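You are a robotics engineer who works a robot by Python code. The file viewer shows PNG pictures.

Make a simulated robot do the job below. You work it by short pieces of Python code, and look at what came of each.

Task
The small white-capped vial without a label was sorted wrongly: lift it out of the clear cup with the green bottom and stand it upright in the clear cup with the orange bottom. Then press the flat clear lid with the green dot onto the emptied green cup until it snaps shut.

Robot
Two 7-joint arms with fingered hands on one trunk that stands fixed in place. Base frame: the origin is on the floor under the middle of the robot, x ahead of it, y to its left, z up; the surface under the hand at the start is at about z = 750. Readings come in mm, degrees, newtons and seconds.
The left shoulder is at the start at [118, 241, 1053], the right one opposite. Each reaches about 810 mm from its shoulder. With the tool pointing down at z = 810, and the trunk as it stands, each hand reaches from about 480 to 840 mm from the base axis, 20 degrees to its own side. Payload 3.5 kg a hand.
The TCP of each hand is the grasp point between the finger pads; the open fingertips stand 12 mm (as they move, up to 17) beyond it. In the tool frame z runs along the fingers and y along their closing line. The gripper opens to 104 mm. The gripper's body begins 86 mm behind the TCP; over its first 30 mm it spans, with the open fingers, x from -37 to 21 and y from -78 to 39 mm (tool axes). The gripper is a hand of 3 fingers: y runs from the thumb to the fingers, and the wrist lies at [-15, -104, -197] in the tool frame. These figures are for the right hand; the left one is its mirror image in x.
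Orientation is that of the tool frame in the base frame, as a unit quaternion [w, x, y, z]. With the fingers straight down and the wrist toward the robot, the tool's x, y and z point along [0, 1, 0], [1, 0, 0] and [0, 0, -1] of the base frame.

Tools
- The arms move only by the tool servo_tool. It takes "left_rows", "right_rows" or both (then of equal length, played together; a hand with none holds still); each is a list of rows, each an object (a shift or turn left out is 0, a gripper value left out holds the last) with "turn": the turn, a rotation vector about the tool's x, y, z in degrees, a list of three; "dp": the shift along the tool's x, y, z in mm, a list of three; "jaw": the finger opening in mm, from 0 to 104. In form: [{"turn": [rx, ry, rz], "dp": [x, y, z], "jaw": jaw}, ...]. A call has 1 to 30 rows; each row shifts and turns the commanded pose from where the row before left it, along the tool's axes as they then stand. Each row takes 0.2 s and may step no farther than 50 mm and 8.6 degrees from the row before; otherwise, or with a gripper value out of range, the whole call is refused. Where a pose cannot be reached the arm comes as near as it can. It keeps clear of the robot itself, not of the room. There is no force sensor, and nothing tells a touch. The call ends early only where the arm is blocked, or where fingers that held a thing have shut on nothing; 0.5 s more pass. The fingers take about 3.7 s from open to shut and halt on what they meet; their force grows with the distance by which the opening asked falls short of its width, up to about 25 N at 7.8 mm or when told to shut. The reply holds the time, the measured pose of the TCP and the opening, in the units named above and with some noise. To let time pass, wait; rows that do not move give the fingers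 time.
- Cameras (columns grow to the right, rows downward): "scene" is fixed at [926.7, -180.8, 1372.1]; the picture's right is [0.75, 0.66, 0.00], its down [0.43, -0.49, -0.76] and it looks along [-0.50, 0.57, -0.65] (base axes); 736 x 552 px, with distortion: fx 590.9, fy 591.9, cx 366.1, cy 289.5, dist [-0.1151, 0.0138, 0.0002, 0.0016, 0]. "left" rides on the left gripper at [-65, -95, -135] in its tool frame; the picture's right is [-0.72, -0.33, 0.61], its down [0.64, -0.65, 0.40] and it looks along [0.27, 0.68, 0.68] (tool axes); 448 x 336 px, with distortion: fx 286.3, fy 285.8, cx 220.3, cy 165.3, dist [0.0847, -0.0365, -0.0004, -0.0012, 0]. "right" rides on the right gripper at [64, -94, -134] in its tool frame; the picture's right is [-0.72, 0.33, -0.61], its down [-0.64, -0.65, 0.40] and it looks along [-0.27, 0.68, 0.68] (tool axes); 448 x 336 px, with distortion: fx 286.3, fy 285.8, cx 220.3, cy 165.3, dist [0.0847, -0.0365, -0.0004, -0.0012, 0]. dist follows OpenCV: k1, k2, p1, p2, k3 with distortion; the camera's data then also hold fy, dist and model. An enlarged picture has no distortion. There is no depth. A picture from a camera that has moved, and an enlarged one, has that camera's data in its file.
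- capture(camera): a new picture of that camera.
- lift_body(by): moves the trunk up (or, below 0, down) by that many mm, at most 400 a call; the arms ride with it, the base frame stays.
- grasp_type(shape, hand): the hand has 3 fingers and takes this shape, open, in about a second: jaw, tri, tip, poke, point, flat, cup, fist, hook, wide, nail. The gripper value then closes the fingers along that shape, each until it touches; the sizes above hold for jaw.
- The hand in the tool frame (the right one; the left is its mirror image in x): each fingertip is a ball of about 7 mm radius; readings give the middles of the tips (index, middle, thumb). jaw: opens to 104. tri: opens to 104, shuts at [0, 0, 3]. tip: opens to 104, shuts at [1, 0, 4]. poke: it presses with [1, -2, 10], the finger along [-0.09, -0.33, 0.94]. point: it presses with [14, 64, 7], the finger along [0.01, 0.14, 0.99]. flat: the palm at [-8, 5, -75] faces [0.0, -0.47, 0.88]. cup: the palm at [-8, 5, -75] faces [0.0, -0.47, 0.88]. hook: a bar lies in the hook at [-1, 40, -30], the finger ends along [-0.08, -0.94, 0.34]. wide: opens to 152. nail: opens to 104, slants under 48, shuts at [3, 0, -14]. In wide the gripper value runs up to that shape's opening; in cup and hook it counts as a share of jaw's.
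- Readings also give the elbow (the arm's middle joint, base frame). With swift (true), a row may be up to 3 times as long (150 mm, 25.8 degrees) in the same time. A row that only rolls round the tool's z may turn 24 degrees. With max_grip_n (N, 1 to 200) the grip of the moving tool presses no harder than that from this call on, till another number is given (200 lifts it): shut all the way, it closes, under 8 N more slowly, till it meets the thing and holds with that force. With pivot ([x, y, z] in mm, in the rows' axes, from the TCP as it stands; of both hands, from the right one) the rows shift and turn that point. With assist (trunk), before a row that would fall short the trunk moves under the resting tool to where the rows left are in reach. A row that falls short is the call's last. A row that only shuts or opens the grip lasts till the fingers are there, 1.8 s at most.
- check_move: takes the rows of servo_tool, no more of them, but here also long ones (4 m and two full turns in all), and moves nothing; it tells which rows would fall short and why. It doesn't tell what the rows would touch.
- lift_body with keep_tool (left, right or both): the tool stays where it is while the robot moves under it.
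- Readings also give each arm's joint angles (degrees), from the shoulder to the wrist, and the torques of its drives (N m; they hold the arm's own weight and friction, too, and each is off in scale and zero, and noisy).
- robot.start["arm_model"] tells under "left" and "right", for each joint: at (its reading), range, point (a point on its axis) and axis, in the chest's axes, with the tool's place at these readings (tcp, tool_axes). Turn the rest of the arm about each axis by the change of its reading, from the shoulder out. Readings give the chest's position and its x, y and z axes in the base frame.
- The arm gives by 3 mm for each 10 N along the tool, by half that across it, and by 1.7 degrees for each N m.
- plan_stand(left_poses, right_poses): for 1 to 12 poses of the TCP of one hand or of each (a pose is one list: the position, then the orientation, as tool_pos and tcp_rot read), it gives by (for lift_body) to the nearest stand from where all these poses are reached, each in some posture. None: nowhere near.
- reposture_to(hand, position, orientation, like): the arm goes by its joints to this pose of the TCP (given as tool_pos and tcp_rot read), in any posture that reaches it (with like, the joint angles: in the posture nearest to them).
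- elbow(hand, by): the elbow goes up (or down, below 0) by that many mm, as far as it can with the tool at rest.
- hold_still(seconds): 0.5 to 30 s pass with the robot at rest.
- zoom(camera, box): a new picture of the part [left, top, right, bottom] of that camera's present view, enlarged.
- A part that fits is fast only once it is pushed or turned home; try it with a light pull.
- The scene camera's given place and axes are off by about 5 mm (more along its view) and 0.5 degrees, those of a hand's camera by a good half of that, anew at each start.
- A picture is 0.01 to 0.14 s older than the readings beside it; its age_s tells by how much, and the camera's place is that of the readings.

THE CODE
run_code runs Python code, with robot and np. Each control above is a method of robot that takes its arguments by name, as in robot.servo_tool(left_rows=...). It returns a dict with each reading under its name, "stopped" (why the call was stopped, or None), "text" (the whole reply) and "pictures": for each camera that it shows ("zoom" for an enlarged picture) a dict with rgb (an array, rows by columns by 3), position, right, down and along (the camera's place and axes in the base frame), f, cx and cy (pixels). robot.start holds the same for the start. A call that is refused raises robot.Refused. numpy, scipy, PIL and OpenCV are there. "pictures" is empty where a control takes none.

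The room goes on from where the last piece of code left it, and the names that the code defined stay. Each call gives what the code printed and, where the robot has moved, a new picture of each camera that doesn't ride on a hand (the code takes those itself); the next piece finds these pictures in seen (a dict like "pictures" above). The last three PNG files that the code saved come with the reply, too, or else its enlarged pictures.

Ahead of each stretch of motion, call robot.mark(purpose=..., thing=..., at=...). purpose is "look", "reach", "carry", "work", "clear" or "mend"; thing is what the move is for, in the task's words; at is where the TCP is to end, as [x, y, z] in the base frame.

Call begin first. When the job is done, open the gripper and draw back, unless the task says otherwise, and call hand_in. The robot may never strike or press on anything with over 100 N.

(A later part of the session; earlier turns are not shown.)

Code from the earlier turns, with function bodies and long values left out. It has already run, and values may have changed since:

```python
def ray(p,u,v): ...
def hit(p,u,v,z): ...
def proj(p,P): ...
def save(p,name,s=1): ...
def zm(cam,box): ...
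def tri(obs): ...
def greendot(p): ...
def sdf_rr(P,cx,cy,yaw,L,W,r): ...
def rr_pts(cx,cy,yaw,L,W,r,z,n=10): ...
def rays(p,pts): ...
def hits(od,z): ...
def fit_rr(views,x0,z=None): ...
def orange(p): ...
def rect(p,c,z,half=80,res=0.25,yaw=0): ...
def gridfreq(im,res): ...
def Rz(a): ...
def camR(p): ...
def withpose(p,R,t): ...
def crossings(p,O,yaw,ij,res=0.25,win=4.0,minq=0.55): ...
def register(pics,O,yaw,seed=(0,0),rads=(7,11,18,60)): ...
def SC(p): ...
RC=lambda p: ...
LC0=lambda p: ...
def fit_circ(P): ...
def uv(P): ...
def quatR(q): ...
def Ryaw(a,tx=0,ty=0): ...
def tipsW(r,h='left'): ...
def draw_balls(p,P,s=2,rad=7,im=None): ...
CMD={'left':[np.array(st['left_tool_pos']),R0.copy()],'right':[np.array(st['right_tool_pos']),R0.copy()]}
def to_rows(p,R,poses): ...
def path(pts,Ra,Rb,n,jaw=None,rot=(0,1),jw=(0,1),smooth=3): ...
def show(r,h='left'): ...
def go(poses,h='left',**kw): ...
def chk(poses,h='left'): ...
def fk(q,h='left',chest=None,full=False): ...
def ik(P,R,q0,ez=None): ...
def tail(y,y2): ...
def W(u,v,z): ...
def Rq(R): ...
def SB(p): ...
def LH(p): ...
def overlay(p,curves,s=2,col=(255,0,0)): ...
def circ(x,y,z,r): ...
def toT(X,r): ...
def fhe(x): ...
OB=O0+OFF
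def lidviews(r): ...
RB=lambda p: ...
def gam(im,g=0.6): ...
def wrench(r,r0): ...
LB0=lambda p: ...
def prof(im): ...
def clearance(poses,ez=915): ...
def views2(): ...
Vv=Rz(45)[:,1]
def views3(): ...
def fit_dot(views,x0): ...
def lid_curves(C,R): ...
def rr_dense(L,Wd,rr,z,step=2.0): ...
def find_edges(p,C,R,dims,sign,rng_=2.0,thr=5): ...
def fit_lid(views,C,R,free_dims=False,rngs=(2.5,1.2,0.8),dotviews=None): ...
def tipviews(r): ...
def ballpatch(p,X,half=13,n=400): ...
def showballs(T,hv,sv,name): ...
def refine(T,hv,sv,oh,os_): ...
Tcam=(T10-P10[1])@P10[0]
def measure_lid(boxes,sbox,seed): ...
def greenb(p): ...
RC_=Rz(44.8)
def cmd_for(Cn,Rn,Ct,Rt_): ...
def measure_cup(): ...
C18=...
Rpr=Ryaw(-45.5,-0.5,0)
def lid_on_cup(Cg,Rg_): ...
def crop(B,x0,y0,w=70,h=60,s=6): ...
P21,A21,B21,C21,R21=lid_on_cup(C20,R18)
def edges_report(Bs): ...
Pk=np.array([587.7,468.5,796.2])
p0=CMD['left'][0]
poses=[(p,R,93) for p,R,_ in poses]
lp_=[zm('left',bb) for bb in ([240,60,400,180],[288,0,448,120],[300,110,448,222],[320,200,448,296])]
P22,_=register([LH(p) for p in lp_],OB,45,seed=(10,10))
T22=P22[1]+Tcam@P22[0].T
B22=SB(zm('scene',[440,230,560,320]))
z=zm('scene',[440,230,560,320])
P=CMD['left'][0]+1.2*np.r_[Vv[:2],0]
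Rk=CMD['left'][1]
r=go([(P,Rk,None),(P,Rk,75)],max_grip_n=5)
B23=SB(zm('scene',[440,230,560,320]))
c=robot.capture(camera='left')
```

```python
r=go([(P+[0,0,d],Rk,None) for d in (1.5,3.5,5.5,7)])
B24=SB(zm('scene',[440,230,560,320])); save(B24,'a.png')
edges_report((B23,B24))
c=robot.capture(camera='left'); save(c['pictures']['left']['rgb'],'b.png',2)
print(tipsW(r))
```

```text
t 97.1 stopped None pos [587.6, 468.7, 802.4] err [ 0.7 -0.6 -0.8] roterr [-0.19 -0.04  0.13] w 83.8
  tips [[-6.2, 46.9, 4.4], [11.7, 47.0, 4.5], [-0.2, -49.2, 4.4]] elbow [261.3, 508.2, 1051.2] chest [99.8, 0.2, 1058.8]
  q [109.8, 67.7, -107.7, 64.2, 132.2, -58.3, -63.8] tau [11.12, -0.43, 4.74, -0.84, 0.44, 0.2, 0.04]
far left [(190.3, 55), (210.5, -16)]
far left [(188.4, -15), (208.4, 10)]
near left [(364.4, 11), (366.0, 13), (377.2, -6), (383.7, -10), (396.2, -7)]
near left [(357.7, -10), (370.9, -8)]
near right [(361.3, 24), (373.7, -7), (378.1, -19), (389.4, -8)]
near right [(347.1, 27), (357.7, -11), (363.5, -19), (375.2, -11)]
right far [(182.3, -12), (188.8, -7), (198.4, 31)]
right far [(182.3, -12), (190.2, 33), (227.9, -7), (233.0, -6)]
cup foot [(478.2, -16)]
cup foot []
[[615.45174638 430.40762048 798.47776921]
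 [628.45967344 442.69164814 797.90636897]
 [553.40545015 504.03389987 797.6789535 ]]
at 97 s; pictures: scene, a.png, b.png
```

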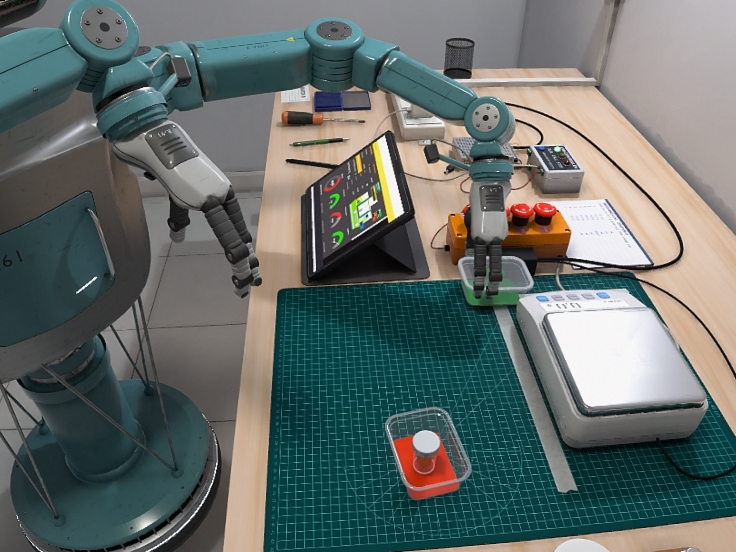

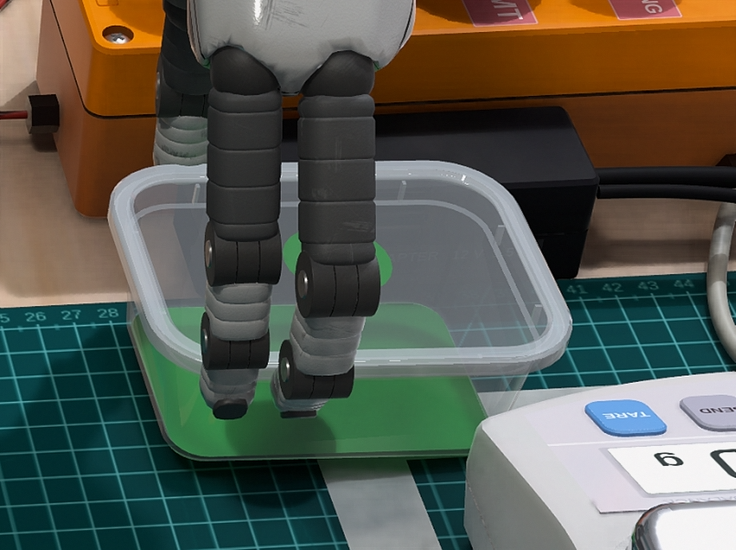

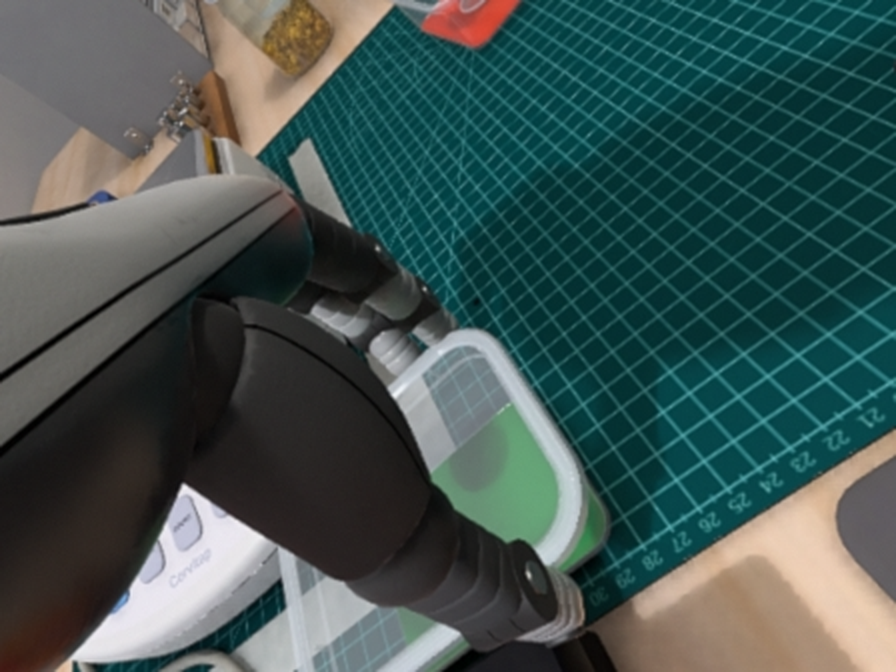

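```python
Pend=W(-60,-80,930)
back=path([P,P+[0,0,70],Pend],Rk,Rk,10,jaw=(93,104),jw=(0.3,1))
print(Pend); chk([(P,Rk,None)]+back)
robot.mark(purpose='carry',thing='clear cup with the green bottom',at=P.round(1).tolist())
r=go([(P+[0,0,d],Rk,None) for d in (5,2.5,0.8,0)])
robot.mark(purpose='clear',thing='flat clear lid with the green dot',at=np.round(Pend,1).tolist())
r=go([(P,Rk,93)],max_grip_n=200)
B25=SB(zm('scene',[440,230,560,320])); save(B25,'a.png')
edges_report((B22,B25))
if r['stopped'] is None and r['left_width']>90.5:
    r=go(back)
    B26=SB(zm('scene',[440,230,560,320])); save(B26,'b.png')
    edges_report((B21,B26))
    save(zm('scene',[360,395,500,500]),'c.png')
```

```text
[624.14213562 391.00505063 930.        ]
every row is in reach
left fingertips at the last pose, as now bent (base frame): [[651.0, 353.0, 925.0], [664.0, 364.0, 925.0], [591.0, 425.0, 925.0]]
t 98.3 stopped None pos [586.0, 470.1, 795.2] err [-0.9  0.8 -1. ] roterr [-0.19 -0.04  0.13] w 83.8
  tips [[-6.2, 46.9, 4.4], [11.7, 47.0, 4.5], [-0.2, -49.2, 4.4]] elbow [260.2, 509.5, 1049.8] chest [99.7, 0.1, 1058.8]
  q [108.5, 67.4, -107.4, 63.6, 132.7, -57.7, -64.6] tau [10.33, -0.6, 5.04, -0.78, 0.43, 0.2, 0.01]
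t 99.5 stopped None pos [585.9, 470.2, 794.7] err [-1.   0.9 -1.5] roterr [-0.04 -0.1   0.13] w 94.7
  tips [[-6.7, 53.2, 4.2], [11.1, 52.7, 3.9], [-0.6, -54.7, 3.1]] elbow [260.2, 509.5, 1049.8] chest [99.8, 0.2, 1058.8]
  q [108.5, 67.4, -107.4, 63.6, 132.8, -57.7, -64.7] tau [11.34, -0.37, 4.6, -0.67, 0.44, 0.27, 0.03]
far left [(188.9, 54), (209.2, -17)]
far left [(188.2, 50), (208.6, -15)]
near left [(365.4, 14), (377.1, -7), (383.5, -13), (395.6, -8)]
near left [(361.1, 13), (374.0, -6), (380.4, -11), (392.8, -8)]
near right [(362.0, 28), (374.7, -7), (378.8, -20), (390.1, -8)]
near right [(358.7, 24), (370.8, -6), (375.3, -20), (386.8, -9)]
right far [(182.3, -11), (188.8, -6), (198.4, 34)]
right far [(182.3, -12), (188.8, -6), (195.2, 35)]
cup foot [(472.1, -7), (475.4, 6), (477.3, -19)]
cup foot [(475.5, -16)]
t 102.0 stopped None pos [623.9, 391.6, 928.4] err [-0.2  0.6 -1.6] roterr [-0.04 -0.1   0.13] w 103.1
  tips [[-6.2, 57.1, 3.1], [11.1, 59.5, 3.8], [-0.9, -58.7, 1.7]] elbow [286.2, 488.0, 1102.4] chest [99.1, 0.2, 1058.1]
  q [124.3, 60.0, -105.4, 68.1, 124.0, -66.3, -43.2] tau [11.91, -2.61, 5.36, -0.46, 0.29, 0.49, 0.03]
far left [(188.9, 53), (209.2, -15)]
far left [(188.2, 51), (208.4, -15)]
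near left [(365.5, 14), (377.0, -7), (383.5, -13), (395.7, -8)]
near left [(361.1, 12), (374.0, -7), (380.5, -11), (392.7, -8)]
near right [(362.0, 28), (374.8, -6), (378.8, -20), (390.2, -9)]
near right [(358.7, 24), (370.8, -6), (375.3, -20), (386.8, -10)]
right far [(182.4, -12), (198.4, 35)]
right far [(182.3, -12), (195.2, 35)]
cup foot [(472.1, -13), (477.3, -16)]
cup foot [(470.2, -12), (475.5, -14)]
at 102 s; pictures: scene, a.png, b.png, c.png
```

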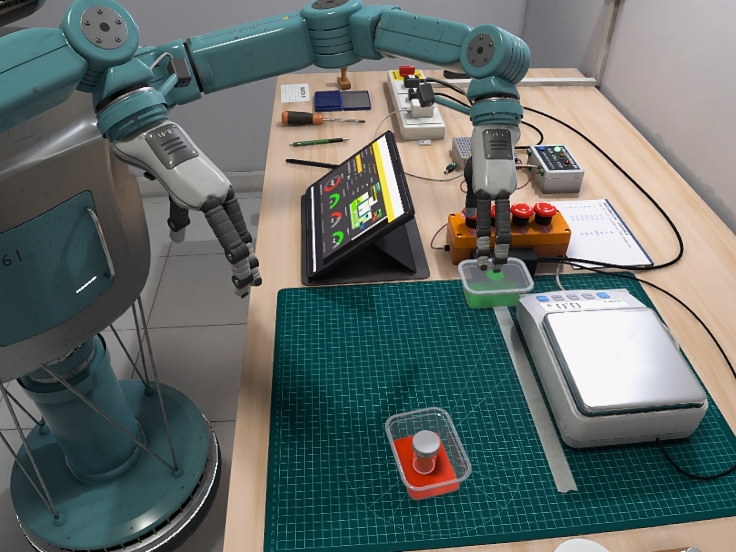

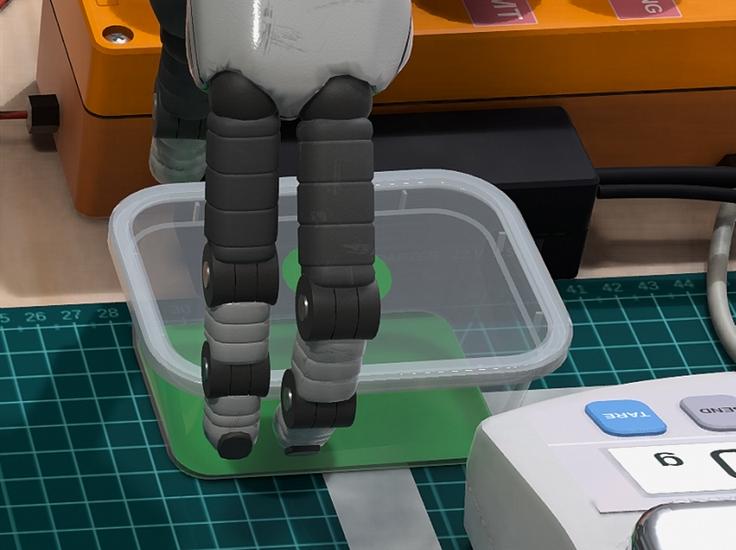

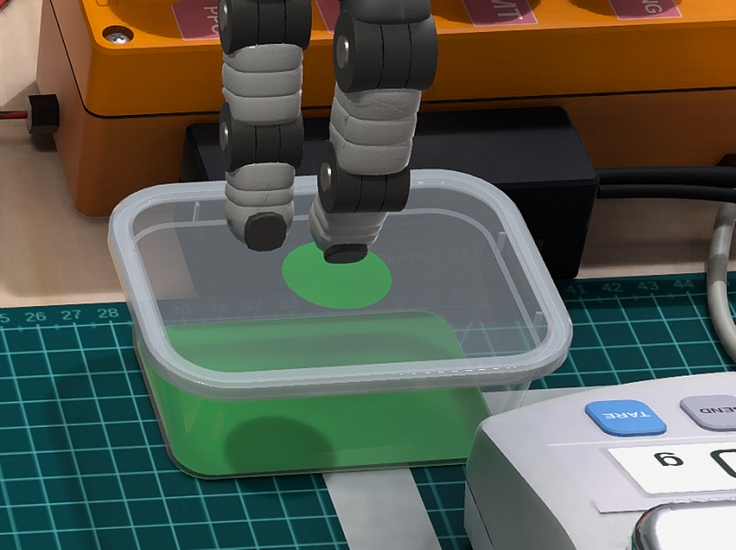

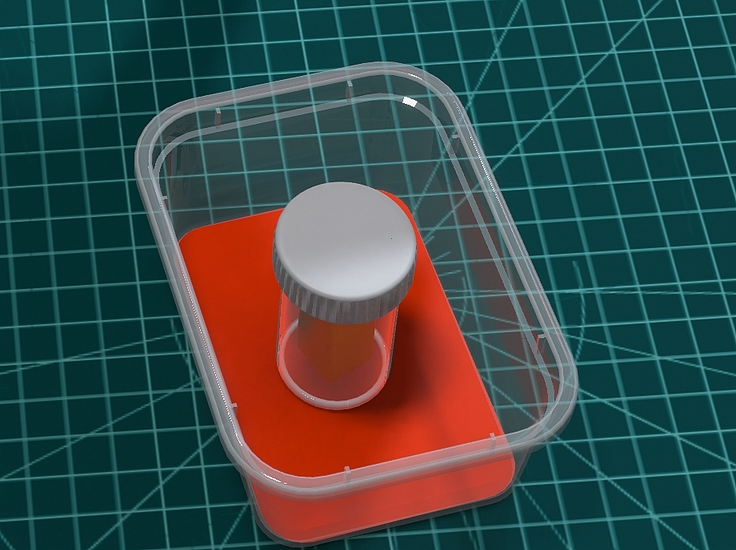

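```python
import cv2
def shift(A,B,box):
    x0,y0,x1,y1=box
    a=cv2.cvtColor(A['rgb'],cv2.COLOR_RGB2GRAY).astype(np.float32); b=cv2.cvtColor(B['rgb'],cv2.COLOR_RGB2GRAY).astype(np.float32)
    m=8; res=cv2.matchTemplate(b[y0-m:y1+m,x0-m:x1+m],a[y0:y1,x0:x1],cv2.TM_CCOEFF_NORMED)
    j,i=np.unravel_index(res.argmax(),res.shape)
    sub=lambda l,c,r_:0.5*(l-r_)/(l-2*c+r_)
    try: return round(float(i-m+sub(*res[j,i-1:i+2])),1),round(float(j-m+sub(*res[j-1:j+2,i])),1),round(float(res.max()),2)
    except Exception: return i-m,j-m,'edge'
for n,b in dict(dot=(280,270,395,312),lid_nl=(140,350,200,395),cup_rib_fl=(188,203,203,228),cup_rib_r=(492,228,508,262),cup_rib_r2=(530,312,545,345),cup_floor_fr=(415,308,462,340),cup_foot_nl=(165,455,215,480)).items():
    print(n,shift(B21,B26,b))
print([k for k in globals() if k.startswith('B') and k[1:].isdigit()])
Bs=[globals()[k] for k in ('B17','B18','B19','B20','B21','B26') if k in globals()]
edges_report(Bs)
im=np.vstack([np.hstack([B['rgb'][160:410,440:590] for B in Bs]),np.hstack([B['rgb'][160:490,100:250] for B in Bs])]); save(im,'a.png',1.6)
c=robot.capture(camera='left'); save(c['pictures']['left']['rgb'],'b.png',2)
```

```text
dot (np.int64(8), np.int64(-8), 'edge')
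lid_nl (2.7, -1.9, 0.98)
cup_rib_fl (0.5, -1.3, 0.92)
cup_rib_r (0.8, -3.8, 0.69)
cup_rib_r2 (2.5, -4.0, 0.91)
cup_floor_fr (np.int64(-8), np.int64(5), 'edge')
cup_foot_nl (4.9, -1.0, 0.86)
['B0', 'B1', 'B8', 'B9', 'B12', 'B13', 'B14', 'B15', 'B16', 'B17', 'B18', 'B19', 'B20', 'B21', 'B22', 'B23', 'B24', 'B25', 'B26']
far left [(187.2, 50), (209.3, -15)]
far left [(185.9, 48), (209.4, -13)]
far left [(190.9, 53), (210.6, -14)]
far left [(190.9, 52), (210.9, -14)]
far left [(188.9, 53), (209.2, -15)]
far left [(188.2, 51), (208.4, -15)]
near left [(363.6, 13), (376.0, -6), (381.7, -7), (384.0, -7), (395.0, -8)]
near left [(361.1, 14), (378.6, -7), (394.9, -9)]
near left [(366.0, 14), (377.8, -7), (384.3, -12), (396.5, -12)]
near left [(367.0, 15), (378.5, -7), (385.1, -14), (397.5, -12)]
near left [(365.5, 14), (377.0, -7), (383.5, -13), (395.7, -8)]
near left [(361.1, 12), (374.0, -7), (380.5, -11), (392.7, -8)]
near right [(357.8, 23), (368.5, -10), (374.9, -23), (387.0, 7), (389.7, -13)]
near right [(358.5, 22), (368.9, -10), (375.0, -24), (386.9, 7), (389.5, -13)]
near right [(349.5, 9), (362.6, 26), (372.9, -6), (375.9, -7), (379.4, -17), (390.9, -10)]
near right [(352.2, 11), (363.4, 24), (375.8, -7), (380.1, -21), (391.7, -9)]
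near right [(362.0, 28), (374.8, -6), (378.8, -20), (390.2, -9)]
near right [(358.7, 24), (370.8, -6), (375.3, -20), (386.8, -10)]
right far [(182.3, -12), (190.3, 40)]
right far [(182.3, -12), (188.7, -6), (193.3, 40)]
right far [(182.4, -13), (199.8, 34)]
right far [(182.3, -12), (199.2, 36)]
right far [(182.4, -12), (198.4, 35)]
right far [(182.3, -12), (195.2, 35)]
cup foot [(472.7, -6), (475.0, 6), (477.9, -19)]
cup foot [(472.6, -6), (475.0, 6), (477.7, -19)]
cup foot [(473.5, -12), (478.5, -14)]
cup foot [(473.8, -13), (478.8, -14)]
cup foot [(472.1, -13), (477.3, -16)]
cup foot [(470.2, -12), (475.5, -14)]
at 102 s; pictures: a.png, b.png
```

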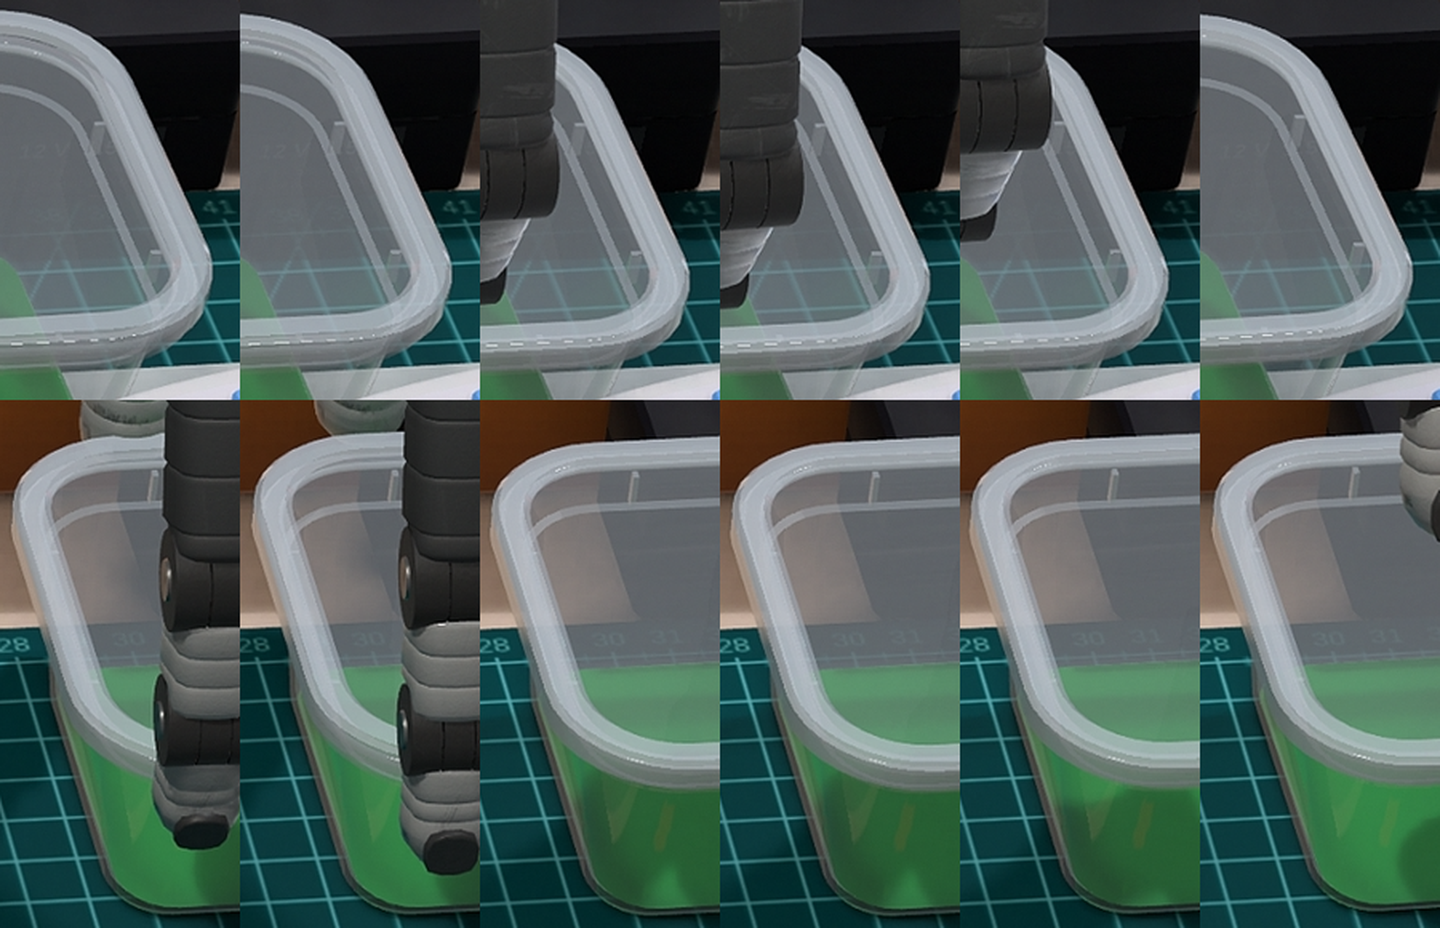

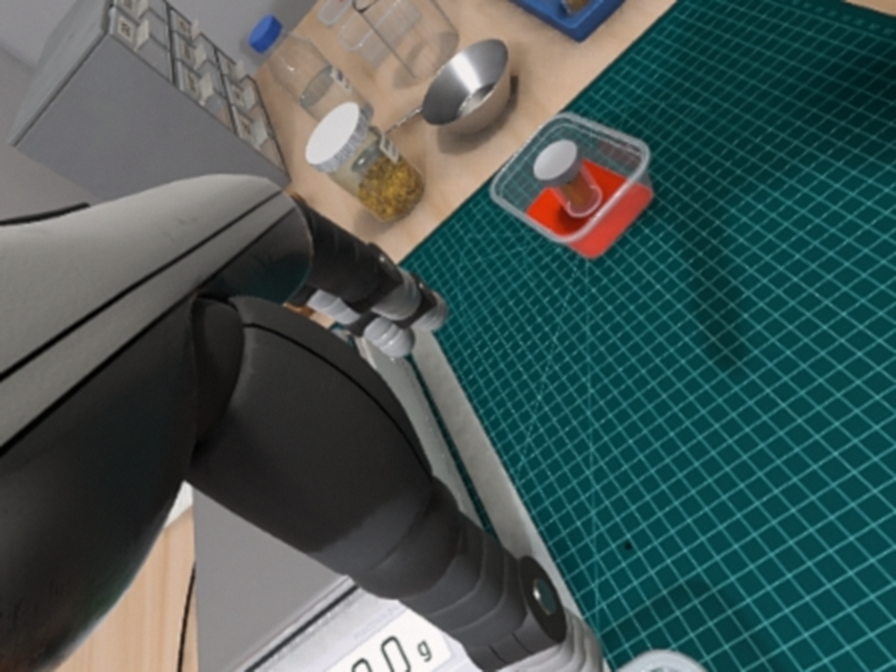

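Request:
hand_in()

```text
Handed in.
```

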